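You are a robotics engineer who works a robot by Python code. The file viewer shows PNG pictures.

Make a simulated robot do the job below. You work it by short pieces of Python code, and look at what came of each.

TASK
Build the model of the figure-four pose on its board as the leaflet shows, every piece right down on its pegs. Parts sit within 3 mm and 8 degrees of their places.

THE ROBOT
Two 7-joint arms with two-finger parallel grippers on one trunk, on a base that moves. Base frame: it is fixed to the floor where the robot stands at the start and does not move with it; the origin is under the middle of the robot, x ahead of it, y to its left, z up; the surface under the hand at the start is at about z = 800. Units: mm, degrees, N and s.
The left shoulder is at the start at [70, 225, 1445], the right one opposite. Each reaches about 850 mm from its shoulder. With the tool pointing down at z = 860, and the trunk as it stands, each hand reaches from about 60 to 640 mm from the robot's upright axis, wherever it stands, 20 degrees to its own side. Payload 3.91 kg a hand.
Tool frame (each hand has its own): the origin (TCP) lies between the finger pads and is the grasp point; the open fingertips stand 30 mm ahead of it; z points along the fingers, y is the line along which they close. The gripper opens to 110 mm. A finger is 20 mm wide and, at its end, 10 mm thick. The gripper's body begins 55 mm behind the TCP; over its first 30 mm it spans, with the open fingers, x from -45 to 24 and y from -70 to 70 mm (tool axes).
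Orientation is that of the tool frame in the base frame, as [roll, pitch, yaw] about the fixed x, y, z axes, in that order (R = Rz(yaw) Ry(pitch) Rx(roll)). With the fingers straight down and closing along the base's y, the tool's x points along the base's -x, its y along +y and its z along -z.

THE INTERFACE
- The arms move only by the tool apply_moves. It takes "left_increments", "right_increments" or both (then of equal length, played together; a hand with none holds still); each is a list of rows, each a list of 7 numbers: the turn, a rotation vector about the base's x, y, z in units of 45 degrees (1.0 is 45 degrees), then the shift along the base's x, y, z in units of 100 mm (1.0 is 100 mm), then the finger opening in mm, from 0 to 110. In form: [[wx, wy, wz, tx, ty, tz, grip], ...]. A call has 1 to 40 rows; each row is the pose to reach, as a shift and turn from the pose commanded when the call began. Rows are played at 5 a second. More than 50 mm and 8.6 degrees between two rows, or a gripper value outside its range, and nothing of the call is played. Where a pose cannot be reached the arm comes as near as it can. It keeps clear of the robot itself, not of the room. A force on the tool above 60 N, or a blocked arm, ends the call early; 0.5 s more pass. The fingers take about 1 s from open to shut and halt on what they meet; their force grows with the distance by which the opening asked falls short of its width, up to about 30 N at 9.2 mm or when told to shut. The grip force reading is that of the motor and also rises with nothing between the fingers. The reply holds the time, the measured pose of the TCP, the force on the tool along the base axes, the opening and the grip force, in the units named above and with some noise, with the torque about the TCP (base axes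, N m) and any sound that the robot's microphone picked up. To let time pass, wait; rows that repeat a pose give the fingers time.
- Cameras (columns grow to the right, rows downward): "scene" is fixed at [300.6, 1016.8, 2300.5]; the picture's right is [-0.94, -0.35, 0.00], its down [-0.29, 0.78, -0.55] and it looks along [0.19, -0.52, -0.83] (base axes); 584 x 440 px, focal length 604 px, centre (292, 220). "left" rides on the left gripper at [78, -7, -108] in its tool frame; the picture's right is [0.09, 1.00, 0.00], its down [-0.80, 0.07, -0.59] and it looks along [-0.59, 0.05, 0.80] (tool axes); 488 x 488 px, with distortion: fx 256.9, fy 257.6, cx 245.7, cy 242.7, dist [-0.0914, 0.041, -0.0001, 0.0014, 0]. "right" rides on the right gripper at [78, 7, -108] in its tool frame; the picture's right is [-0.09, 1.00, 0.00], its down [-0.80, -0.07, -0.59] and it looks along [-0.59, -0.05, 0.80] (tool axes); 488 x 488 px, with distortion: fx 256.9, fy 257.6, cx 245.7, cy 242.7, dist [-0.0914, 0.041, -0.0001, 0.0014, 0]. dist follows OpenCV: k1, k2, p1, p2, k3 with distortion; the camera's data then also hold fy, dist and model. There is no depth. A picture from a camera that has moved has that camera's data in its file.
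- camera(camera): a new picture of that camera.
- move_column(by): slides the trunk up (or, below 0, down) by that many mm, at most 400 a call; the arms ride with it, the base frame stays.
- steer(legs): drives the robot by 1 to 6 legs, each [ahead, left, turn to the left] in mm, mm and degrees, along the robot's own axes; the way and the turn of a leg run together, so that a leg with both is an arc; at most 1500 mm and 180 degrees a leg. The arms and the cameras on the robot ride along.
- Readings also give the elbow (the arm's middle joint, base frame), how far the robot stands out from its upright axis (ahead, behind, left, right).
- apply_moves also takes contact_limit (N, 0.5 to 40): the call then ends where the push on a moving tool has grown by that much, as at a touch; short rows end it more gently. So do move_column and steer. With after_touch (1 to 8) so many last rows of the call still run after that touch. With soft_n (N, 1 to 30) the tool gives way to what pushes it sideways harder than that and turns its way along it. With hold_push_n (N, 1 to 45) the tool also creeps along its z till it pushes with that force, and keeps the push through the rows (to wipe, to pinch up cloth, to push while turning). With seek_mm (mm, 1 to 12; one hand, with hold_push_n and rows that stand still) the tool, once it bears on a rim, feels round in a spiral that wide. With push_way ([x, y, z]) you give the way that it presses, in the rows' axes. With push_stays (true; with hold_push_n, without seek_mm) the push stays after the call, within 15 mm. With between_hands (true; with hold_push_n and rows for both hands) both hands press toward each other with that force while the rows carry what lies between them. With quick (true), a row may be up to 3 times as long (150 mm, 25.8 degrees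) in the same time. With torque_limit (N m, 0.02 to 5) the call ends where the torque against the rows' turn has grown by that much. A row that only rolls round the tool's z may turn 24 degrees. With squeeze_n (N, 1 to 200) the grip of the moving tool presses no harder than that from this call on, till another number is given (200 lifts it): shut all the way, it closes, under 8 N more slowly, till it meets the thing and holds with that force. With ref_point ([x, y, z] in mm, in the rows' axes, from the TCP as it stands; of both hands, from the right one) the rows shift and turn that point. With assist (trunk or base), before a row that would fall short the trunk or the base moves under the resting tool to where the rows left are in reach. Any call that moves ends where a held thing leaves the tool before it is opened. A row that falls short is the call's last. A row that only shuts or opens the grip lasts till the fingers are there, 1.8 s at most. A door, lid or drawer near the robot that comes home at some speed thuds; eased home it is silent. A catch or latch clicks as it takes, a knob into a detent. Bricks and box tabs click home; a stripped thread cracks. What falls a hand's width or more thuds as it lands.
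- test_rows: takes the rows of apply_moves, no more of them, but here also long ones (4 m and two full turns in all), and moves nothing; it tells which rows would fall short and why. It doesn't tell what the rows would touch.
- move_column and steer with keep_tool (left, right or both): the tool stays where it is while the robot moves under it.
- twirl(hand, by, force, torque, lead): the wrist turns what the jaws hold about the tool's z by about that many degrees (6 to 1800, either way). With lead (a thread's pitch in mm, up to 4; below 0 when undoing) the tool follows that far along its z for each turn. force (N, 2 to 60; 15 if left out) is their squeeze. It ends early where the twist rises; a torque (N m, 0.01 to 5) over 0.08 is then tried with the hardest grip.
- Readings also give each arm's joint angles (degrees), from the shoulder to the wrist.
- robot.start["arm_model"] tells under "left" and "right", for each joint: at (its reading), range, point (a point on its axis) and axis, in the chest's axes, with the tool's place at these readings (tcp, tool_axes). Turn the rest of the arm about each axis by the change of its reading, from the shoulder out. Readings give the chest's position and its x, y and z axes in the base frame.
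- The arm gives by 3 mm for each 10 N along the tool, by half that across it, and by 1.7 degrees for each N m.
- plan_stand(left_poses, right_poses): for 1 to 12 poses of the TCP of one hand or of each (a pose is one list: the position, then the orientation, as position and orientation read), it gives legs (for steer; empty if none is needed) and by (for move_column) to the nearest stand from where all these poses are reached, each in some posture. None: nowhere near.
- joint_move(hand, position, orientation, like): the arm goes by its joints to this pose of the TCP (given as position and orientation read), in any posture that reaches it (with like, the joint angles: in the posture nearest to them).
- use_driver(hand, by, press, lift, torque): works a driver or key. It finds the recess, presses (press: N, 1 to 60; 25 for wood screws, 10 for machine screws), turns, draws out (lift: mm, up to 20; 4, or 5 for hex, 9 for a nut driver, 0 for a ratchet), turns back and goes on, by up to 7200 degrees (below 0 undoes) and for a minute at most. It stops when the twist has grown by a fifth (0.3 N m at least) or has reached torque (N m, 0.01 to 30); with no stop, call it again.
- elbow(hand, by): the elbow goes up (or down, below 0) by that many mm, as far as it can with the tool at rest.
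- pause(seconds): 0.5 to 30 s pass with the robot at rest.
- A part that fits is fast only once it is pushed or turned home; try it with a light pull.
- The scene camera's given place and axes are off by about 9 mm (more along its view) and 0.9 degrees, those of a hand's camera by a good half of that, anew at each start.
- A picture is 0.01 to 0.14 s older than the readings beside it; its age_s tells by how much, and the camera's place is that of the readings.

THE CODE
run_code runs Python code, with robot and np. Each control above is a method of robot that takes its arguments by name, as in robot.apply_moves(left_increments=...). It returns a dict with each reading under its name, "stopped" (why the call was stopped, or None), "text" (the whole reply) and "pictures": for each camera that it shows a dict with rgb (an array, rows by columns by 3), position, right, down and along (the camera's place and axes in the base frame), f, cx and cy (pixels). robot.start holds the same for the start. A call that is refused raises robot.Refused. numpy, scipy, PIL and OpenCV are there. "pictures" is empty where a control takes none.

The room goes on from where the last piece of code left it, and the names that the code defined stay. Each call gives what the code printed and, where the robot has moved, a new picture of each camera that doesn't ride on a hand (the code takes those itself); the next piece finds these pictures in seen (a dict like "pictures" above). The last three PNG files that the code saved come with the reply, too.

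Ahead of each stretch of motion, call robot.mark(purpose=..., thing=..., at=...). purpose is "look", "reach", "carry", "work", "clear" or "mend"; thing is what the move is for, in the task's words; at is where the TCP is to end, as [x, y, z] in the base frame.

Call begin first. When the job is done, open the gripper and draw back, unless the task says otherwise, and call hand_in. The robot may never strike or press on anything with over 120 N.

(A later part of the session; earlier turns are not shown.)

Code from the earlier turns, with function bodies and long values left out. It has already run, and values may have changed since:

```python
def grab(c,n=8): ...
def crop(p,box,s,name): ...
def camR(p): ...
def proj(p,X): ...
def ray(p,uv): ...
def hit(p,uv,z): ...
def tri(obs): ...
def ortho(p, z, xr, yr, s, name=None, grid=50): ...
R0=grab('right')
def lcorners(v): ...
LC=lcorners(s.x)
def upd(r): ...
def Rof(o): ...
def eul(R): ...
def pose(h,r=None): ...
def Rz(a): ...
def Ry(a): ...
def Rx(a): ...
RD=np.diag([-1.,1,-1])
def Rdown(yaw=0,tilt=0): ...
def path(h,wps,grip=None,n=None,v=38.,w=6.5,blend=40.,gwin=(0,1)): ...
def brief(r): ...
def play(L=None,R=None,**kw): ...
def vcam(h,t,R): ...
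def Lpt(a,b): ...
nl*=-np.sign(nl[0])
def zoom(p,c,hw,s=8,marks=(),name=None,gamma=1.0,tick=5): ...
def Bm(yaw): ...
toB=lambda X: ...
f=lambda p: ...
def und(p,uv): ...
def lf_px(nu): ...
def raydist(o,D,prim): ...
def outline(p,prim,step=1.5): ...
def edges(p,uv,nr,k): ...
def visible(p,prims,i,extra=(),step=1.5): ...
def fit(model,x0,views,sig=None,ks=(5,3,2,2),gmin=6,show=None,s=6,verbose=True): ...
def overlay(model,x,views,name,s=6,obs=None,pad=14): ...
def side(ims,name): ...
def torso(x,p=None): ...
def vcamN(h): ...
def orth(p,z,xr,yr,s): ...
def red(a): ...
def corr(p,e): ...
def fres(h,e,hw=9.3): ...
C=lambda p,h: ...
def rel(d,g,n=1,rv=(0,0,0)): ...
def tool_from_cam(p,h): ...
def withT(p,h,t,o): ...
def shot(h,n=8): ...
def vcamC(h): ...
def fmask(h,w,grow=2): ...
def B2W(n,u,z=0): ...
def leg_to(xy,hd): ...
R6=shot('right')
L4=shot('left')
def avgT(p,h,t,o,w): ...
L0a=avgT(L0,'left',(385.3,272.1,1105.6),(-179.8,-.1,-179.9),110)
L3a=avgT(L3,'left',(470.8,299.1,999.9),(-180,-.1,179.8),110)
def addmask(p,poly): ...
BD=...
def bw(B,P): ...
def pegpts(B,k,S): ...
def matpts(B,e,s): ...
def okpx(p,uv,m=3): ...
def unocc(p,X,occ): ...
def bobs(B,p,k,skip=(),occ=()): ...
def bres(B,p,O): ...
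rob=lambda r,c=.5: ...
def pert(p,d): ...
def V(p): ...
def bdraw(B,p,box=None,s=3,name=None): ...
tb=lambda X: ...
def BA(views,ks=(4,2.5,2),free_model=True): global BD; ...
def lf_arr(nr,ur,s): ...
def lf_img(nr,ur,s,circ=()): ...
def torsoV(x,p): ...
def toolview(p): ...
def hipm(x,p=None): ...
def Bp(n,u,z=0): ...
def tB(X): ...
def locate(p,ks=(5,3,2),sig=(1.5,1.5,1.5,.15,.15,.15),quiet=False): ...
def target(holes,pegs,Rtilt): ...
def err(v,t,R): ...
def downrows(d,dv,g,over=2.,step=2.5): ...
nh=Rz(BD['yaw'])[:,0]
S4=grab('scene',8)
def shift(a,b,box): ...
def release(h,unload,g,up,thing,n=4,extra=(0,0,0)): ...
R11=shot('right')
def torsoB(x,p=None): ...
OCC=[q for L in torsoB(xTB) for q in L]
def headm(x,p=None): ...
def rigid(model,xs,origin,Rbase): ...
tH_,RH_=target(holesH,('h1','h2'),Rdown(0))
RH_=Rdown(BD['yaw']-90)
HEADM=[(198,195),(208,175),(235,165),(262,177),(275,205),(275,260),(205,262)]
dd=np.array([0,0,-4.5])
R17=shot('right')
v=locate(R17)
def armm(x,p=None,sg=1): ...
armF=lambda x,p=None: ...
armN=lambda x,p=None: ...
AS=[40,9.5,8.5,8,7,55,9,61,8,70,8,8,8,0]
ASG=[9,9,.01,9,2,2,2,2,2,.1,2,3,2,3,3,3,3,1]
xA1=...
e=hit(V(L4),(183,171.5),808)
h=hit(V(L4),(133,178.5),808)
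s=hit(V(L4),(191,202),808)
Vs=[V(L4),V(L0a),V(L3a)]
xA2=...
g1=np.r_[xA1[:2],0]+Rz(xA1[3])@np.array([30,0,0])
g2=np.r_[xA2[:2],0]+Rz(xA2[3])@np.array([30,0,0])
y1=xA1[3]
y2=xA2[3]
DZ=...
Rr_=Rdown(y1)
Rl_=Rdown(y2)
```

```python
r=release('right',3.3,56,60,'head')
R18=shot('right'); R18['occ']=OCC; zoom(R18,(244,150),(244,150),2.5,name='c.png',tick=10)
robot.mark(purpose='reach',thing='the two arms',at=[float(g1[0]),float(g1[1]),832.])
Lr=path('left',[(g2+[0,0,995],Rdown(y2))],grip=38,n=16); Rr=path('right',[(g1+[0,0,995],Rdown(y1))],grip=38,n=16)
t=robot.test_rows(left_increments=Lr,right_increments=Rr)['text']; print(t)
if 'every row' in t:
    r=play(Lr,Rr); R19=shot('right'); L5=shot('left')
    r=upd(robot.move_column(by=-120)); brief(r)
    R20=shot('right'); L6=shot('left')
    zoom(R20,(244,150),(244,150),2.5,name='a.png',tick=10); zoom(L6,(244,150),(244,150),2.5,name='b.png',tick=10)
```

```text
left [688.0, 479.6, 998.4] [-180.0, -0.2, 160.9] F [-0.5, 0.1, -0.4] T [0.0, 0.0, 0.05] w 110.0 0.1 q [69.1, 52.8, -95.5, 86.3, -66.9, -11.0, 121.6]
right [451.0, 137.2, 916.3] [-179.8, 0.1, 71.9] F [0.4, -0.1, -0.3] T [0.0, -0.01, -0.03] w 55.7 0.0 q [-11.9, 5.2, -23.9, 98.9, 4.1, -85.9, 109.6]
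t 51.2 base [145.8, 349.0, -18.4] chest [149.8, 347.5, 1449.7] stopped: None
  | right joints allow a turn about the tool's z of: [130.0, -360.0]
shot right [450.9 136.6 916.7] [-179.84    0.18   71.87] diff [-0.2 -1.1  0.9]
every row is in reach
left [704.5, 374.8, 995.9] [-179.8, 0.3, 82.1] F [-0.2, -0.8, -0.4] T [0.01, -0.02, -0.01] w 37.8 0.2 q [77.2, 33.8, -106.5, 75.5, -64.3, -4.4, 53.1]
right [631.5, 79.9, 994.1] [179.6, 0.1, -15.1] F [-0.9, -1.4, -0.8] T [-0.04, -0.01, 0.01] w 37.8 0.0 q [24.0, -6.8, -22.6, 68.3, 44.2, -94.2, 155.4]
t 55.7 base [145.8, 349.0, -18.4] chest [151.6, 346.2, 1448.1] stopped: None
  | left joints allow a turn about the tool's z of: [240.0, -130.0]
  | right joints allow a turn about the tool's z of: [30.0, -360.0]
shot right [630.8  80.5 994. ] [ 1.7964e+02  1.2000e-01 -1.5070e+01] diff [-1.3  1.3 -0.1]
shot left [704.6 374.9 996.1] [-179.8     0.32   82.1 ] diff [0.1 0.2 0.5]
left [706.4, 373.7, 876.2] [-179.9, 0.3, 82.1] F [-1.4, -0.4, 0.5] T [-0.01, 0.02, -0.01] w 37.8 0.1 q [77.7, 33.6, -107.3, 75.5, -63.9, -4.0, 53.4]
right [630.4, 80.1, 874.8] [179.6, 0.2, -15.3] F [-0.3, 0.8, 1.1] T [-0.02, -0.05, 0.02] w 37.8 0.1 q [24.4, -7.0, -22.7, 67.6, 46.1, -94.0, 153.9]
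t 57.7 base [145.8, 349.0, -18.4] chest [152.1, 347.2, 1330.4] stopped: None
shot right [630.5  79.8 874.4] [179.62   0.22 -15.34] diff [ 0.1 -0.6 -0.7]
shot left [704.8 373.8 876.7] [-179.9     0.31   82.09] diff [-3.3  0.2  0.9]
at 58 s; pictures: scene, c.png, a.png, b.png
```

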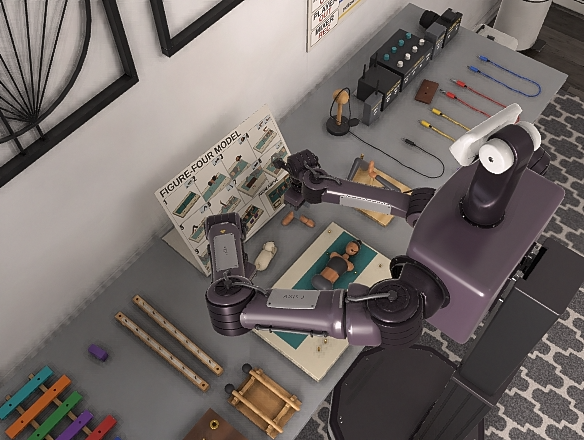

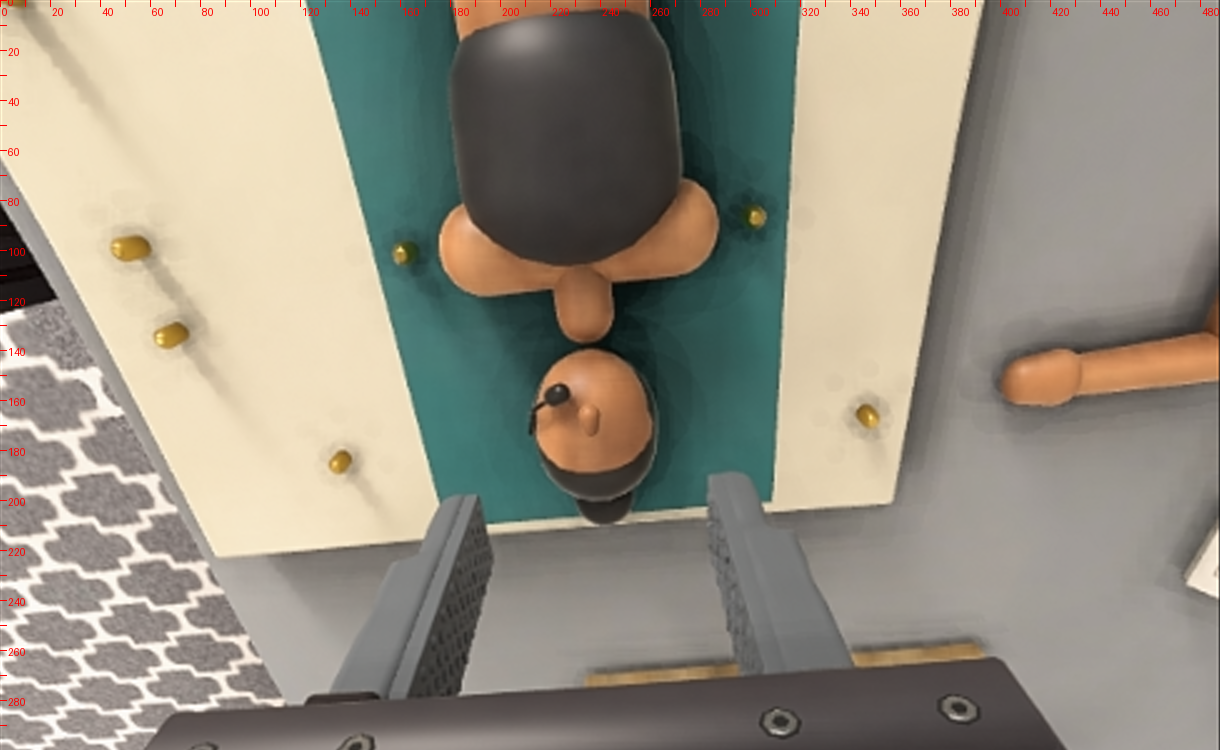

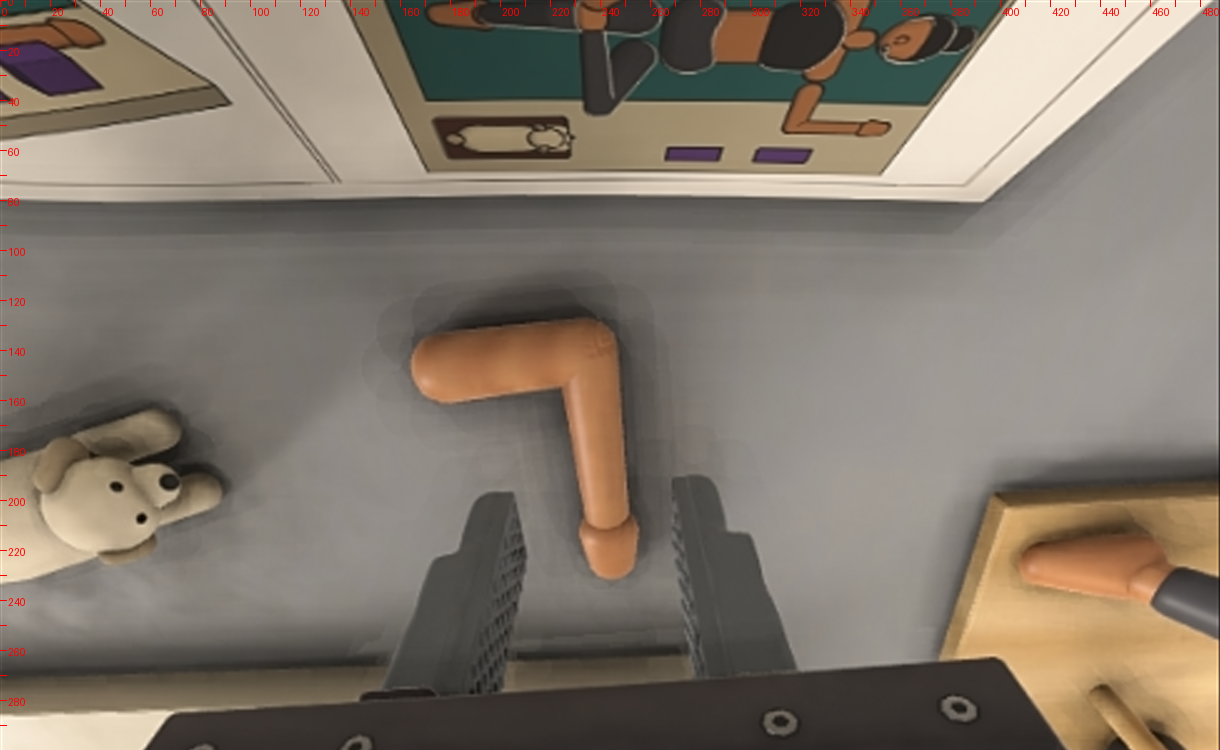

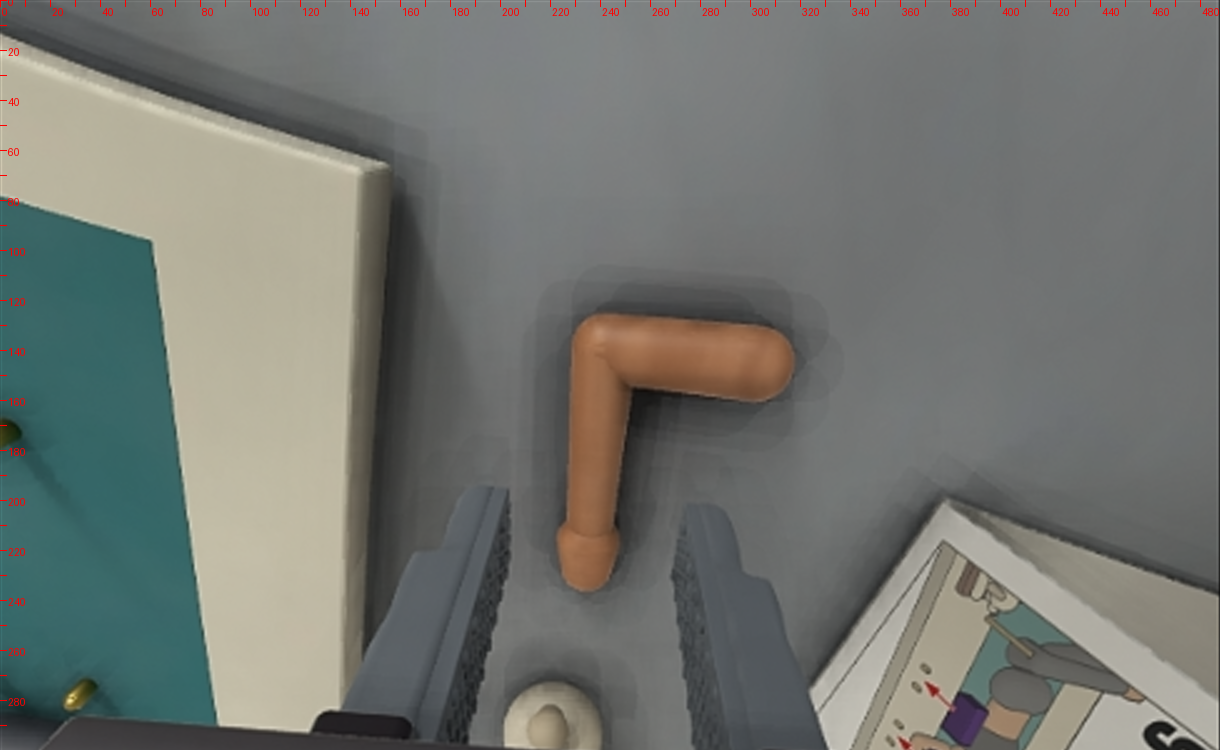

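```python
def views(L):
    Vs=[V(p) for p in L]
    for i,p in enumerate(Vs): p['i']=i
    return Vs
R11['d']=R11['d']; locate(R18)
L5['occ']=OCC; locate(L5); locate(L6)
xA1=fit(armF,np.r_[xA1[:18],np.zeros(12)],views([R6,R11,R19,R20]),sig=ASG+[.2]*6+[.6]*6,ks=(4,3,2,2),show='a.png',s=6)
xA2=fit(armN,np.r_[xA2[:18],np.zeros(9)],views([L4,L5,L6]),sig=ASG+[.3]*9,ks=(4,3,2,2),show='b.png',s=6)
lf_img((45,125),(0,125),9,[(66.1,96.1,8.4),(105.9,96.1,9.4),(66.1,96.1-58.6,9.1),(66.1,96.1-68.2,7.7)]).save('c.png')
```

```text
locate d [ 0.41  0.33 -0.82 -0.14 -0.03 -0.01] sd [0.21 0.21 0.16 0.11 0.11 0.04] mad 0.17 [0, 1, 2, 'aNs', 'aNh', 'aFs', 'b1a', 'b1b', 'aFh']
locate d [ 1.   -0.21 -0.25  0.03 -0.02  0.08] sd [0.28 0.46 0.61 0.1  0.11 0.07] mad 0.09 [0, 1, 3, 'lAh', 'lAf', 'lBh']
locate d [ 0.22  0.13 -0.16  0.04 -0.02  0.08] sd [0.86 0.31 1.26 0.14 0.15 0.1 ] mad 0.08 [1, 3]
x [660.34, 71.09, 800.0, 165.37, 39.81, 9.33, 8.54, 8.5, 6.9, 55.0, 9.49, 58.21, 7.95, 67.25, 6.29, 5.48, 5.23, -0.11, 0.1, -0.05, 0.09, -0.13, -0.0, -0.08, 0.22, 0.37, 0.02, 0.04, 0.1, -0.14] rms 0.16 n 800
x [708.82, 404.3, 800.0, -98.05, 39.51, 9.46, 8.5, 8.47, 6.95, 55.0, 9.56, 58.33, 7.96, 67.29, 5.99, 6.1, 5.09, -0.0, 0.01, -0.19, 0.07, 0.33, 0.06, 0.03, -0.34, 0.14, -0.11] rms 0.14 n 630
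at 58 s; pictures: a.png, b.png, c.png
```

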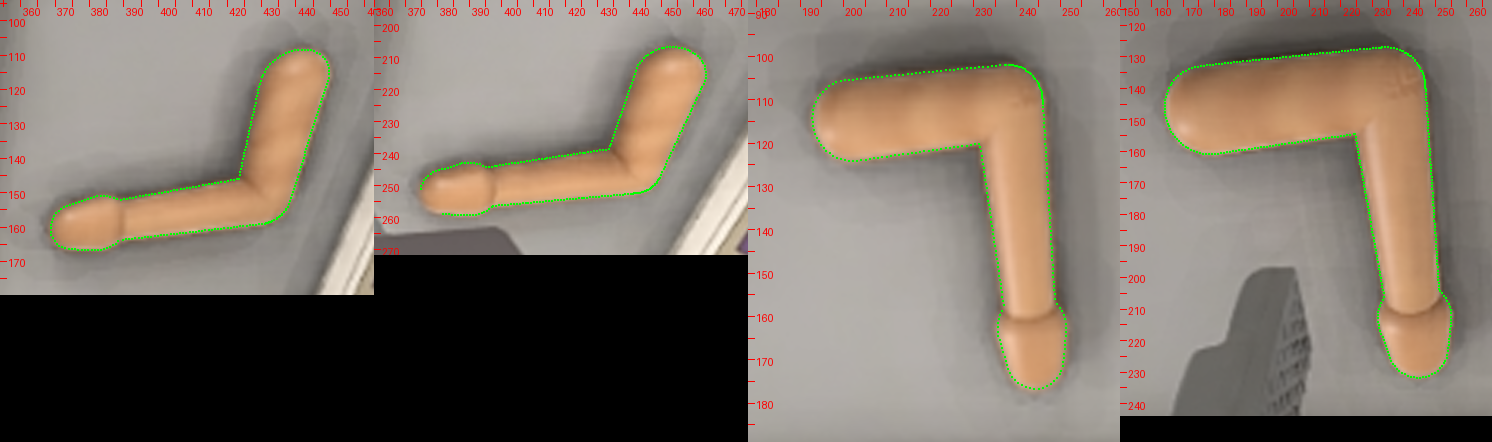

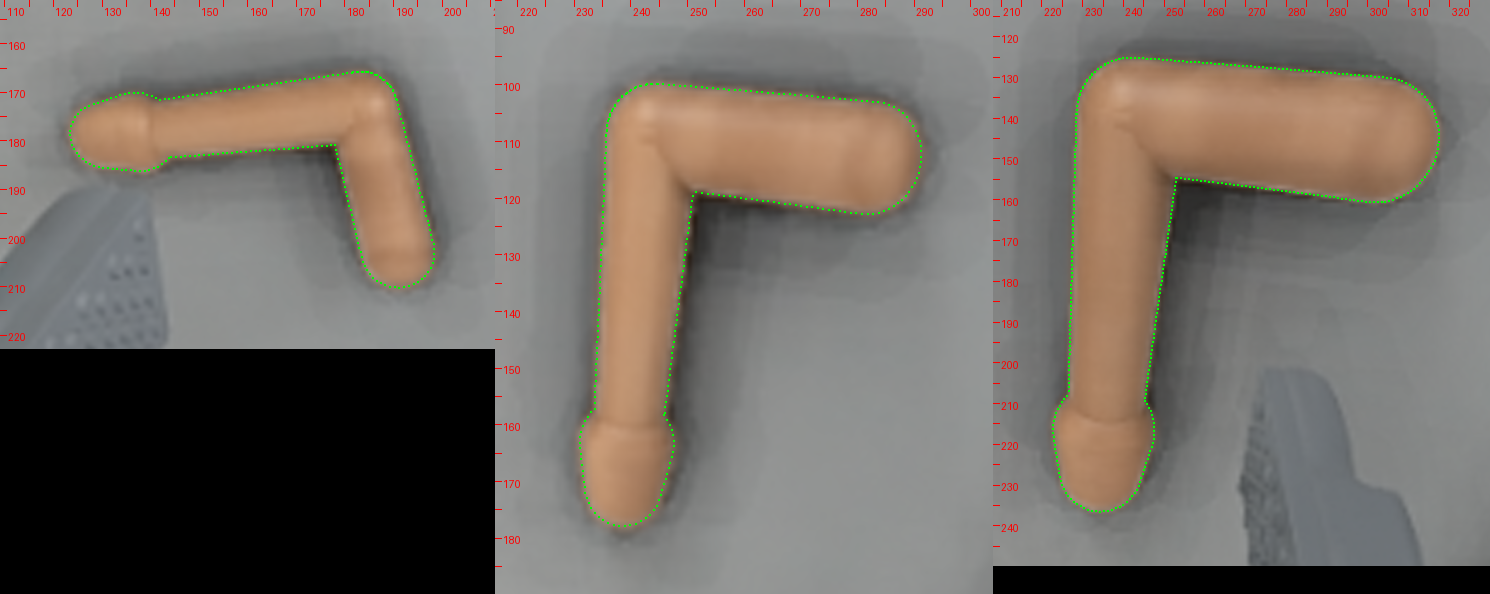

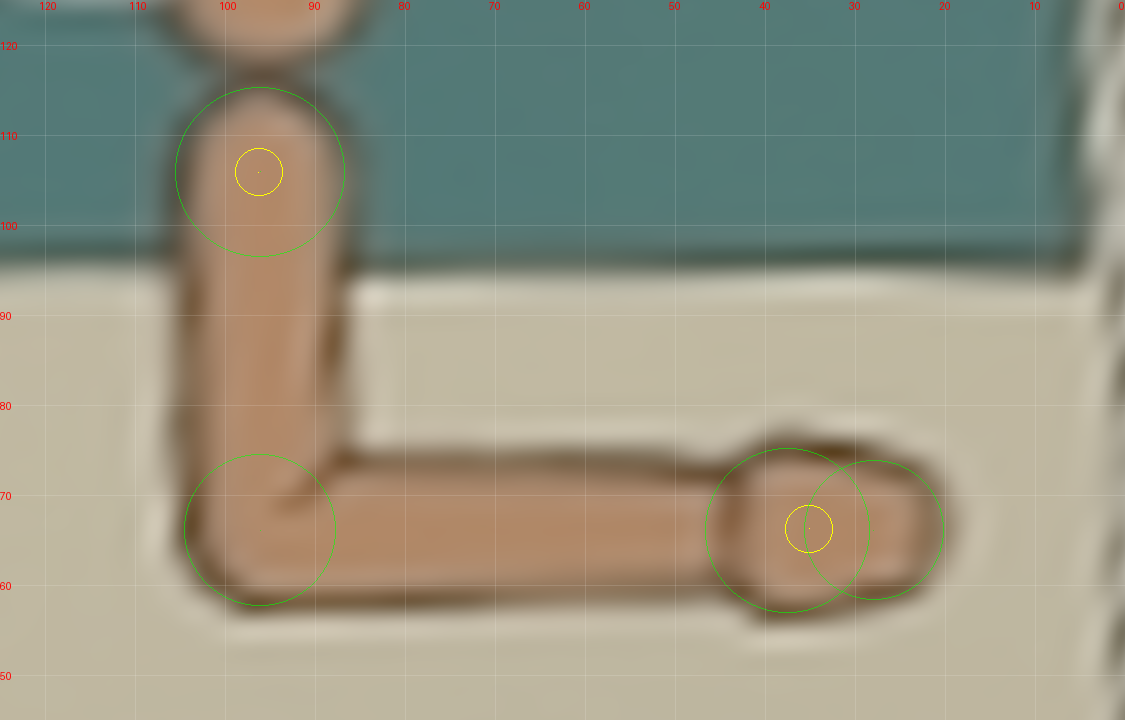

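```python
def pathv(h,v,wps,**kw):
    """path whose start is the pose seen by the camera"""
    p0,R0_=pose(h); dp=p0-v['t']; dR=R0_@v['R'].T
    return path(h,[(np.array(p)+dp,None if R is None else dR@R) for p,R in wps],**kw)
g1=np.r_[xA1[:2]+xA1[27:29],0]+Rz(xA1[3])@np.array([29,0,0]); g2=np.r_[xA2[:2]+xA2[24:26],0]+Rz(xA2[3])@np.array([29,0,0])
Rr=pathv('right',V(R20),[(g1+[0,0,850],Rdown(xA1[3])),(g1+[0,0,832.3],None)],grip=32,n=6,blend=8)
Lr=pathv('left',V(L6),[(g2+[0,0,850],Rdown(xA2[3])),(g2+[0,0,832.3],None)],grip=32,n=6,blend=8)
robot.mark(purpose='reach',thing='the two arms',at=[float(g1[0]),float(g1[1]),832.3])
r=play(Lr,Rr)
R21=shot('right'); L7=shot('left')
def armloc(x,sg):
    y=x[:18].copy(); y[:4]=0; return rigid(lambda y:armm(y,None,sg),y,np.zeros(3),RD)
a1T=armloc(xA1,-1); a2T=armloc(xA2,1)
x1=fit(a1T,[29,0,32.3,0,0,0],[toolview(R21)],sig=[5,5,3,5,.3,.3],ks=(4,2,2),show='a.png')
x2=fit(a2T,[29,0,32.3,0,0,0],[toolview(L7)],sig=[5,5,3,5,.3,.3],ks=(4,2,2),show='b.png')
```

```text
left [704.4, 376.2, 832.6] [180.0, 0.0, 81.7] F [0.1, -1.4, -1.1] T [0.02, -0.01, -0.01] w 31.9 0.2 q [73.0, 30.6, -108.7, 69.1, -59.2, -4.6, 50.2]
right [631.6, 78.8, 832.0] [-179.9, 0.0, -14.5] F [0.2, 0.5, 0.8] T [-0.01, 0.02, 0.03] w 31.6 0.1 q [22.3, -8.9, -15.9, 63.1, 29.4, -86.1, 164.4]
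t 60.2 base [145.8, 349.0, -18.4] chest [152.3, 347.1, 1330.1] stopped: None
  | left joints allow a turn about the tool's z of: [240.0, -140.0]
  | right joints allow a turn about the tool's z of: [0.0, -360.0]
shot right [631.6  78.4 831.6] [-179.92    0.    -14.46] diff [-0.1 -0.8 -0.9]
shot left [704.  376.  832.9] [1.800e+02 4.000e-02 8.169e+01] diff [-0.9 -0.4  0.7]
x [29.32, 0.6, 31.0, -0.2, 0.13, -0.03] rms 0.21 n 305
x [28.73, 0.48, 31.54, 0.27, 0.22, 0.1] rms 0.21 n 328
at 60 s; pictures: scene, a.png, b.png
```

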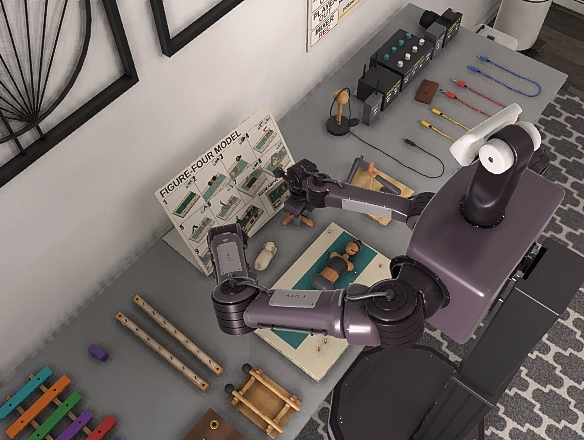

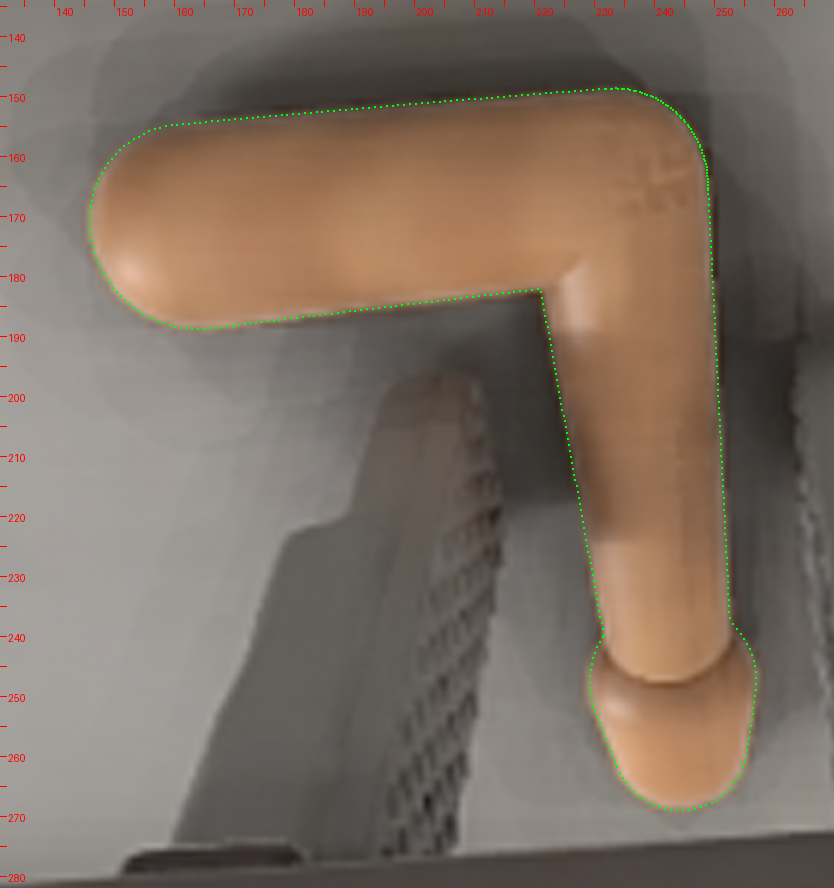

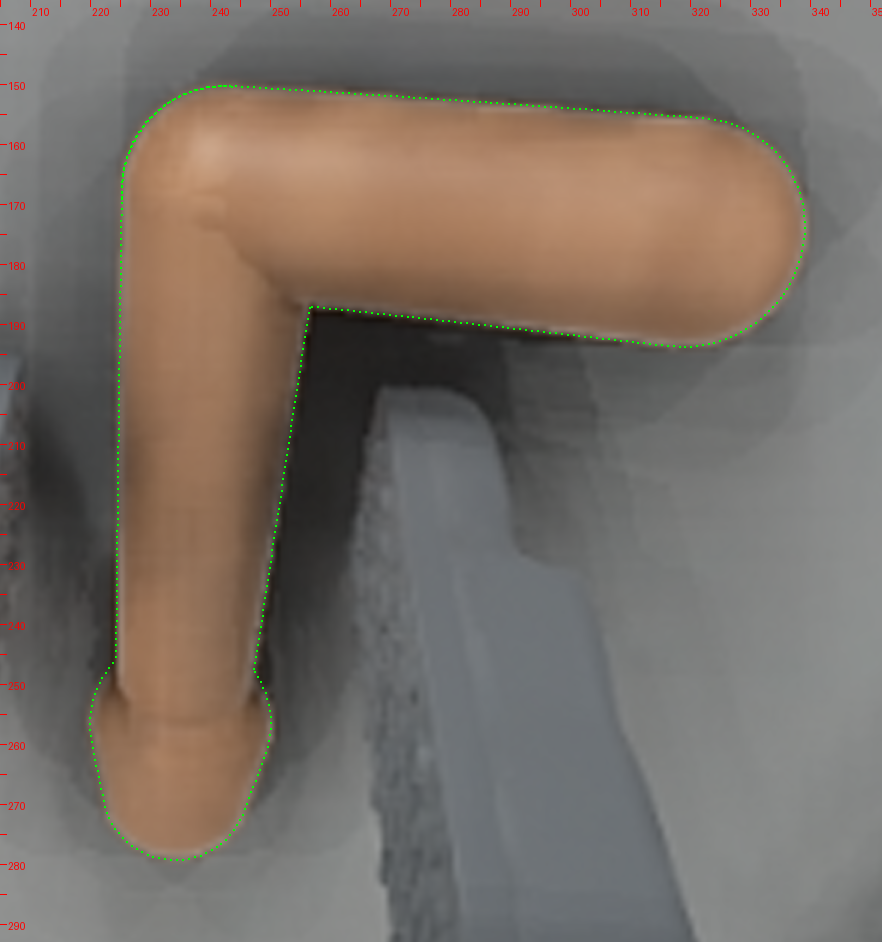

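```python
z=[[0,0,0,0,0,0,0]]
r=play(z,z,squeeze_n=24)
R22=shot('right'); L8=shot('left')
x1=fit(a1T,x1,[toolview(R22)],sig=[5,5,3,5,2,2],ks=(4,2,2),show='a.png')
x2=fit(a2T,x2,[toolview(L8)],sig=[5,5,3,5,2,2],ks=(4,2,2),show='b.png')
```

```text
left [704.5, 375.8, 832.4] [179.8, 0.0, 81.7] F [0.2, -0.1, 2.0] T [0.05, -0.1, -0.01] w 14.0 23.6 q [72.9, 30.5, -108.7, 69.1, -59.1, -4.7, 50.3]
right [631.6, 78.4, 832.3] [-179.9, -0.1, -14.5] F [0.0, 0.2, 0.4] T [0.01, -0.06, 0.01] w 14.0 23.8 q [22.2, -8.9, -15.8, 63.1, 29.4, -86.0, 164.3]
t 61.7 base [145.8, 349.0, -18.4] chest [151.9, 347.1, 1330.1] stopped: None
  | left joints allow a turn about the tool's z of: [240.0, -140.0]
  | right joints allow a turn about the tool's z of: [0.0, -360.0]
shot right [630.9  78.  832.3] [-1.7989e+02 -1.0000e-01 -1.4520e+01] diff [-1.4 -0.8  0.1]
shot left [704.1 375.6 832.3] [1.7984e+02 2.0000e-02 8.1670e+01] diff [-0.8 -0.3 -0.2]
x [29.05, 0.13, 31.53, -0.4, 0.44, 0.0] rms 0.18 n 208
x [29.2, -0.13, 31.49, 0.36, 0.29, 0.01] rms 0.17 n 227
at 62 s; pictures: scene, a.png, b.png
```

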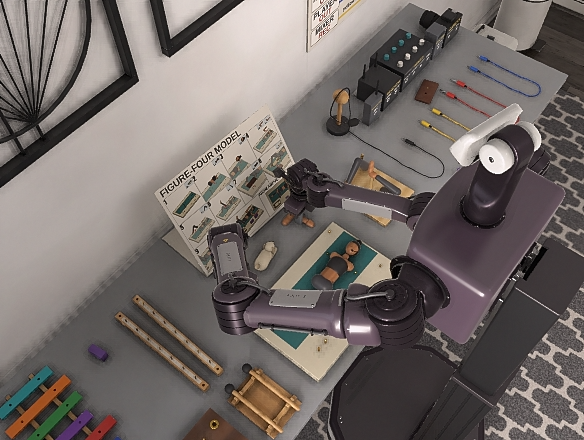

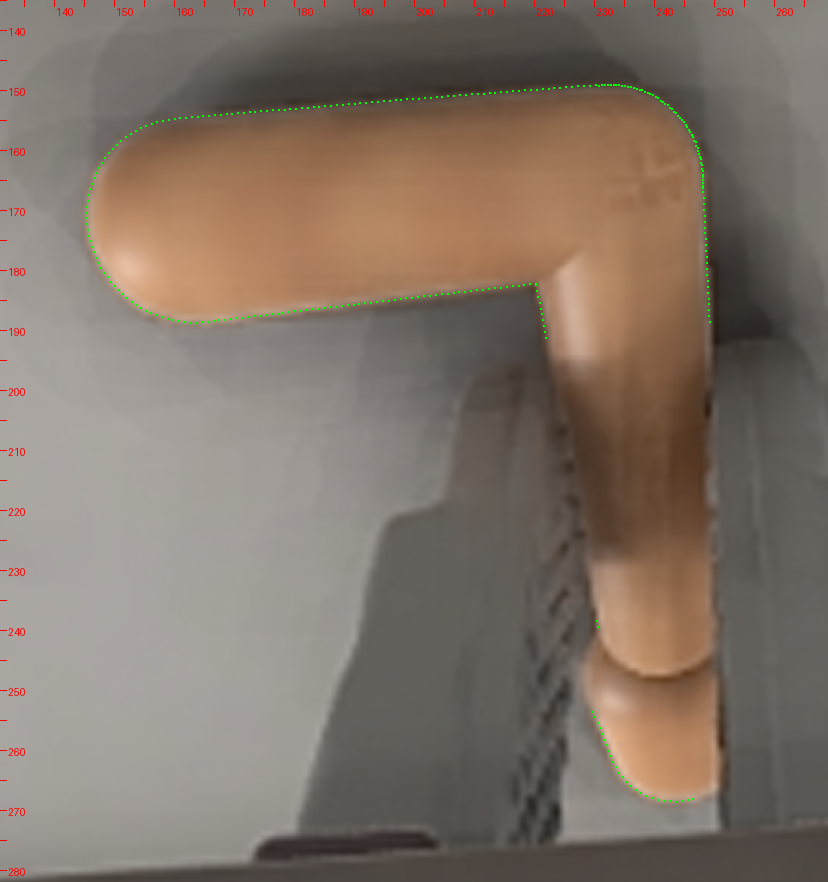

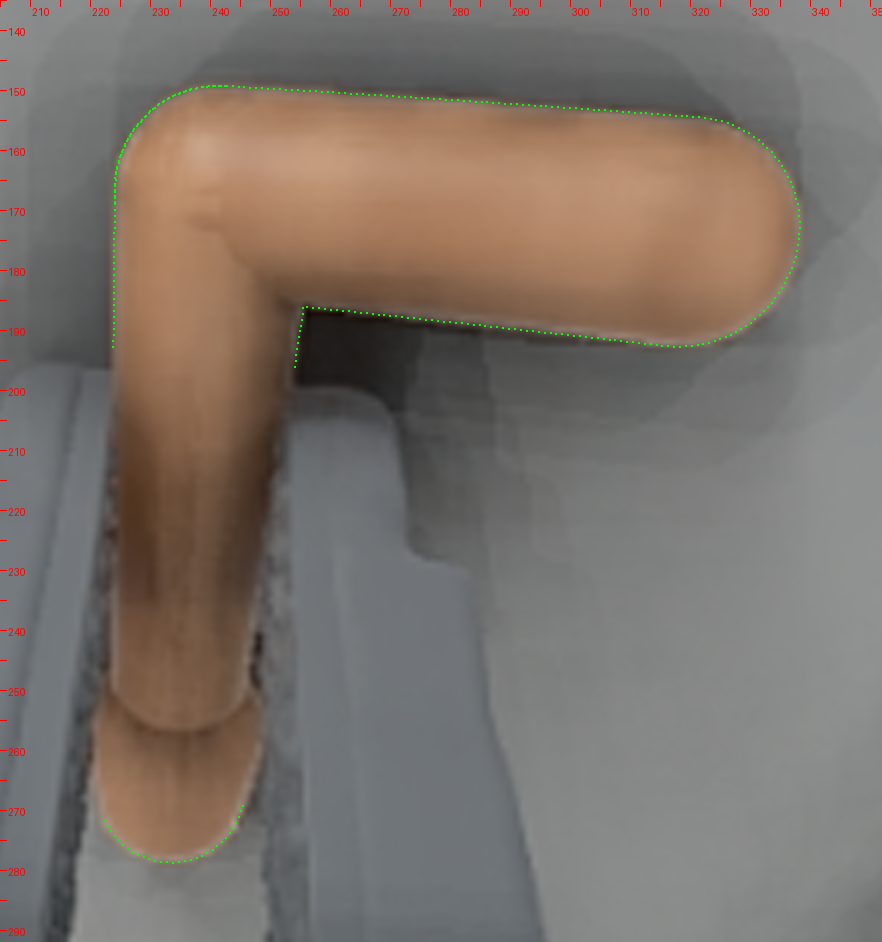

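```python
def holes_of(f,x,loc): return [x[:3]+f.R(x)@np.array(l,float) for l in loc]
def level(f,x):
    """tool orientation in which the piece is upright with yaw 0"""
    return f.R(x).T
h1=holes_of(a1T,x1,[(0,-39.7,0),(60.7,0,0)]); t1,R1_=target(h1,('aFs','aFh'),level(a1T,x1)); print(tB(t1),eul(R1_))
h2=holes_of(a2T,x2,[(0,39.7,0),(60.9,0,0)]); t2,R2_=target(h2,('aNs','aNh'),level(a2T,x2)); print(tB(t2),eul(R2_))
pr,_=pose('right'); pl,_=pose('left')
Rr=path('right',[(pr+[0,0,55],None),(t1+[0,0,45]+nh*6,R1_),(t1+[0,0,19],None)],grip=0,blend=25,n=20)
Lr=path('left',[(pl+[0,0,70],None),(Bp(150,340,115),R2_)],grip=0,n=20)
t=robot.test_rows(left_increments=Lr,right_increments=Rr)['text']; print(t)
if 'every row' in t:
    robot.mark(purpose='carry',thing='far arm',at=[float(x) for x in t1])
    r=play(Lr,Rr)
    R23=shot('right')
    x1=fit(a1T,x1,[toolview(R23)],sig=[5,5,3,5,2,2],ks=(4,2,2),show='b.png')
    def held(f,x,p): 
        v=V(p); return [(v['t']+v['R']@a,ra+2,v['t']+v['R']@b,rb+2) for a,ra,b,rb in f(x)[0]]
    OCC+=[(Bp(155.3,42,17),21,Bp(155.3,16,10),11)]
    R23['occ']=OCC+held(a1T,x1,R23); v=locate(R23)
    h1=holes_of(a1T,x1,[(0,-39.7,0),(60.7,0,0)]); t1,R1_=target(h1,('aFs','aFh'),level(a1T,x1)); d,dv=err(v,t1,R1_)
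    bdraw(BD,v,name='a.png')
```

```text
[244.25217674  67.3171595   31.75623975] [-179.9923075     0.44068615   72.09970661]
[66.1523262  67.01680795 31.6400008 ] [-179.99064357    0.2854052    71.55815035]
every row is in reach
left [539.8, 426.2, 936.9] [179.9, 0.1, 71.3] F [-0.8, -0.2, -0.2] T [0.0, 0.01, 0.02] w 14.0 23.6 q [79.9, 54.7, -106.6, 121.1, -71.0, -17.8, 64.4]
right [545.1, 137.6, 873.5] [180.0, 0.3, 72.1] F [0.5, -0.4, -0.7] T [-0.03, -0.01, 0.0] w 14.0 24.0 q [5.1, -0.6, -25.6, 93.1, 10.1, -98.1, 104.8]
t 66.3 base [145.8, 349.0, -18.4] chest [150.6, 346.9, 1332.9] stopped: None
  | left joints allow a turn about the tool's z of: [240.0, -110.0]
  | right joints allow a turn about the tool's z of: [120.0, -110.0]
shot right [545.7 136.8 874.5] [-179.93    0.35   72.05] diff [ 1.3 -1.6  2. ]
x [29.14, -0.19, 31.46, 0.02, 1.16, 1.23] rms 0.3 n 206
locate d [-0.28  0.42 -0.82 -0.05 -0.   -0.03] sd [0.3  0.42 0.49 0.12 0.13 0.1 ] mad 0.1 [0, 1, 2, 'aNh']
to go (world) [ -0.32   0.17 -19.19] board [ -0.36   0.06 -19.19] turn [-0.35  1.36 -0.34]
at 66 s; pictures: scene, b.png, a.png
```

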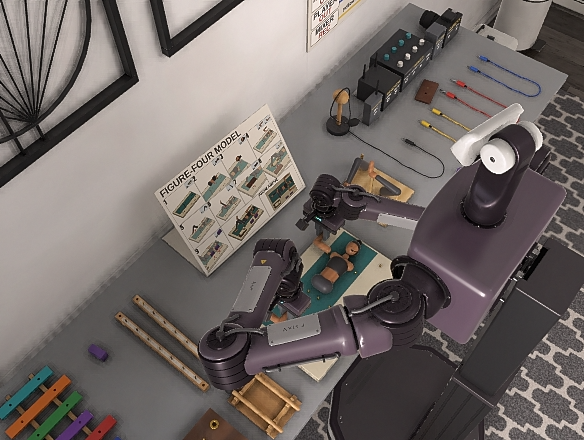

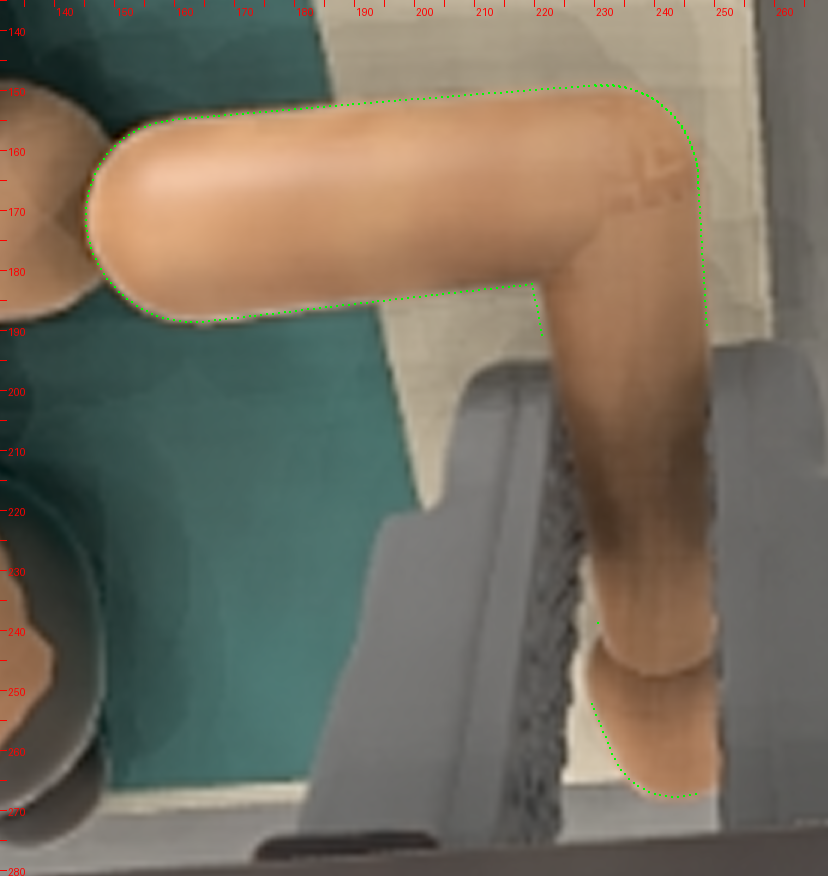

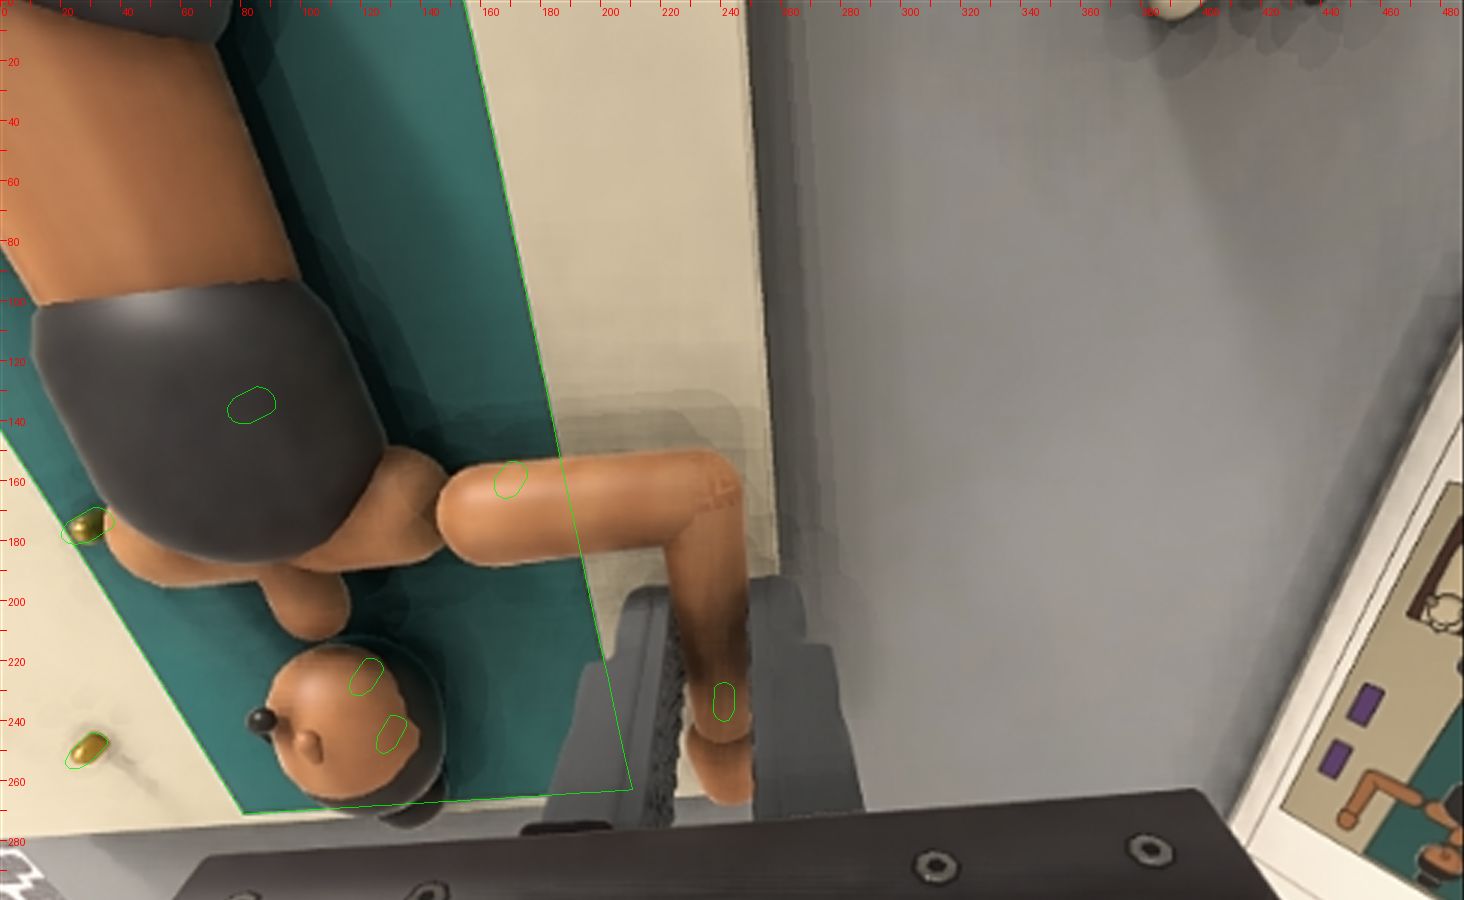

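```python
x1=np.array([29.1,0.05,31.5,-.3,.4,0]); h1=holes_of(a1T,x1,[(0,-39.7,0),(60.7,0,0)]); t1,R1_=target(h1,('aFs','aFh'),level(a1T,x1)); d,dv=err(v,t1,R1_)
r=play(None,downrows(d,(0,0,0),0,over=2.5,step=2.2),contact_limit=5)
R24=shot('right'); xx1=fit(a1T,x1,[toolview(R24)],sig=[5,5,3,5,2,2],ks=(4,2,2),show='b.png')
R24['occ']=OCC+held(a1T,x1,R24); R24['skip']=('aNh',); v=locate(R24); d,dv=err(v,t1,R1_)
bdraw(BD,v,name='a.png')
```

```text
to go (world) [ -1.17   0.04 -19.52] board [ -1.13  -0.33 -19.52] turn [-0.01 -0.05 -0.03]
left [540.1, 426.2, 937.1] [179.9, 0.1, 71.3] F [-0.1, 0.1, -0.2] T [0.03, -0.01, 0.01] w 13.9 23.6 q [79.8, 54.8, -106.6, 121.1, -71.0, -17.8, 64.4]
right [543.9, 138.1, 855.4] [180.0, 0.3, 72.0] F [0.3, -0.9, 1.0] T [-0.01, -0.06, 0.01] w 13.9 23.6 q [4.5, -0.8, -25.4, 90.8, 10.3, -95.2, 104.3]
t 69.0 base [145.7, 349.0, -18.4] chest [150.5, 346.8, 1332.8] stopped: stopped in row 11 (right hand): the force on the tool changed by as much as was asked; the commanded pose now lies on the row's line, as far along as the tool got
  | right joints allow a turn about the tool's z of: [120.0, -120.0]
  | stopped in row 11 (right hand): the force on the tool changed by as much as was asked; the commanded pose now lies on the row's line, as far along as the tool got
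shot right [543.6 137.9 855.8] [-179.97    0.29   71.94] diff [-0.7 -0.4  0.8]
x [29.37, 0.12, 30.68, -0.09, 1.83, 0.61] rms 0.23 n 210
locate d [ 0.27 -0.09 -0.15 -0.01 -0.    0.03] sd [0.5  1.43 0.52 0.14 0.14 0.11] mad 0.07 [0, 1]
to go (world) [ 0.45 -0.53 -1.5 ] board [ 0.59 -0.36 -1.5 ] turn [-0.1   0.01  0.03]
at 69 s; pictures: scene, b.png, a.png
```

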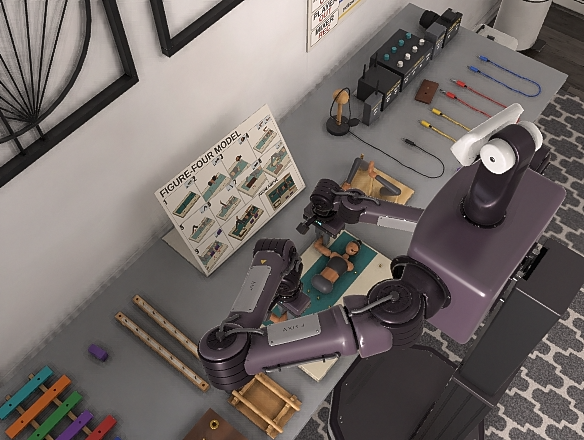

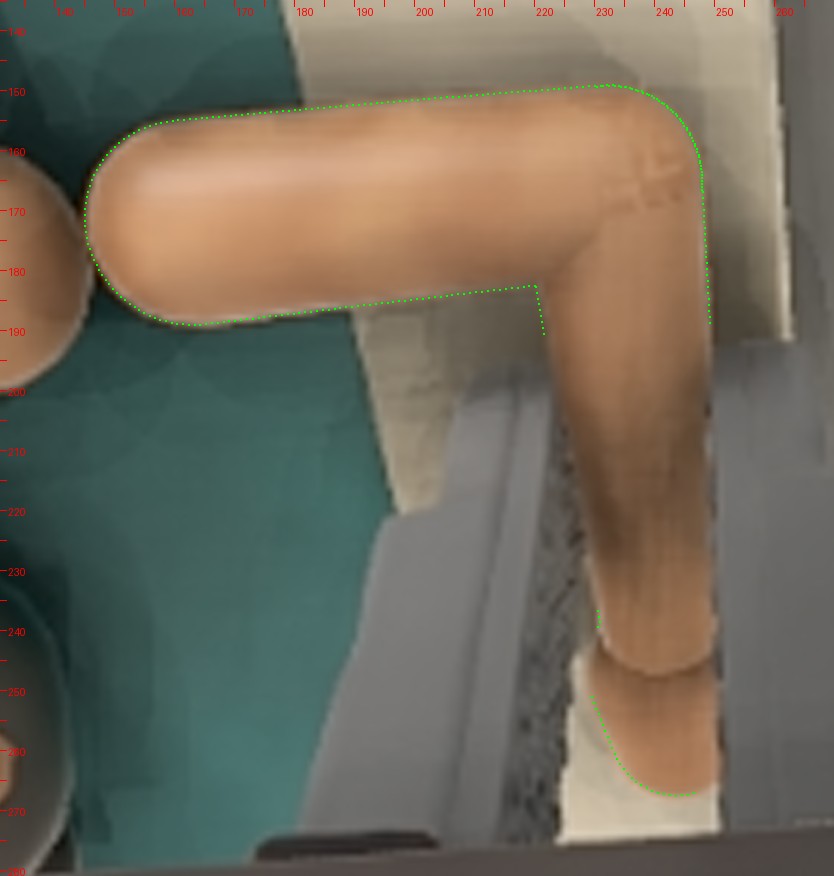

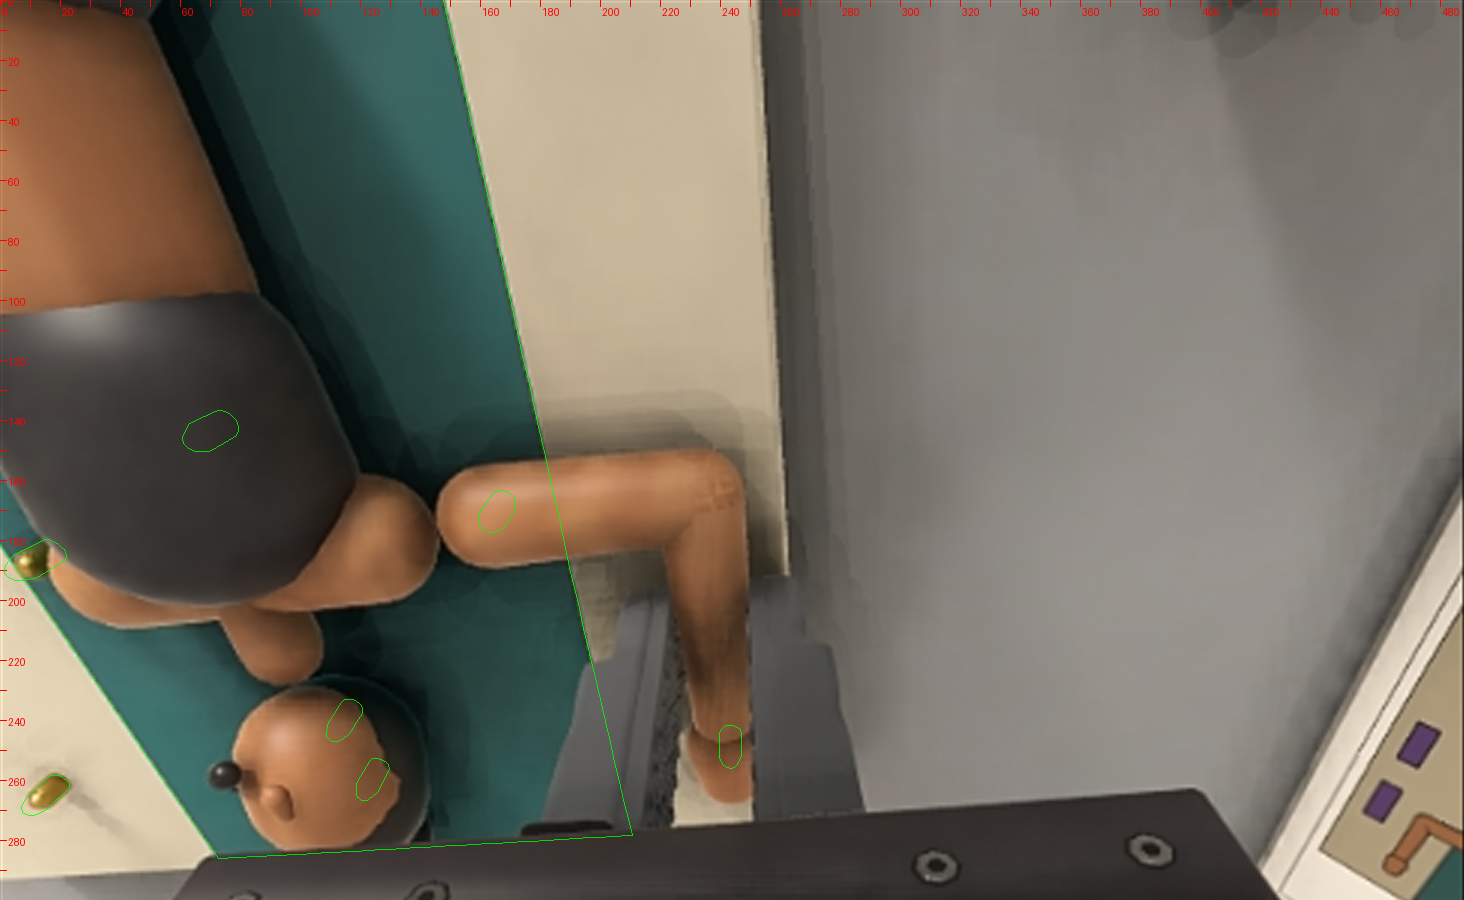

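```python
robot.mark(purpose='work',thing='far arm: press down on its pegs',at=[float(x) for x in t1])
dd=np.array([0,0,-3.2]); r=play(None,rel(dd,0,2)+rel(dd,0,1)*2,contact_limit=14)
R25=shot('right'); R25['occ']=R24['occ']; R25['skip']=('aNh',); v=locate(R25); d,dv=err(v,t1,R1_)
zoom(R19,(244,150),(244,150),3,name='a.png',tick=10)
S5=grab('scene',10)
side([zoom(S4,(375,190),(45,45),8,gamma=.8),zoom(R0,(262,200),(80,85),4.5,gamma=.8)],'b.png')
```

```text
left [540.0, 426.4, 936.7] [179.9, 0.1, 71.3] F [0.2, -0.3, -0.6] T [0.01, -0.05, 0.01] w 13.9 23.5 q [79.8, 54.8, -106.6, 121.0, -70.9, -17.8, 64.3]
right [543.7, 138.2, 855.4] [179.9, 0.3, 71.9] F [0.6, -1.4, 5.2] T [-0.04, -0.08, 0.0] w 13.9 23.8 q [4.3, -0.7, -25.5, 91.0, 10.4, -95.0, 104.4]
t 70.0 base [145.8, 349.0, -18.4] chest [150.4, 346.9, 1332.9] stopped: None
  | right joints allow a turn about the tool's z of: [120.0, -120.0]
shot right [543.3 137.4 855.5] [179.86   0.32  71.89] diff [-0.8 -1.6  0.2]
locate d [ 0.08 -0.03 -0.41 -0.   -0.01  0.04] sd [0.5  1.43 0.51 0.14 0.14 0.11] mad 0.05 [0, 1]
to go (world) [ 0.89 -0.11 -0.92] board [ 0.88  0.18 -0.92] turn [-0.03  0.17  0.08]
at 70 s; pictures: scene, a.png, b.png
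```

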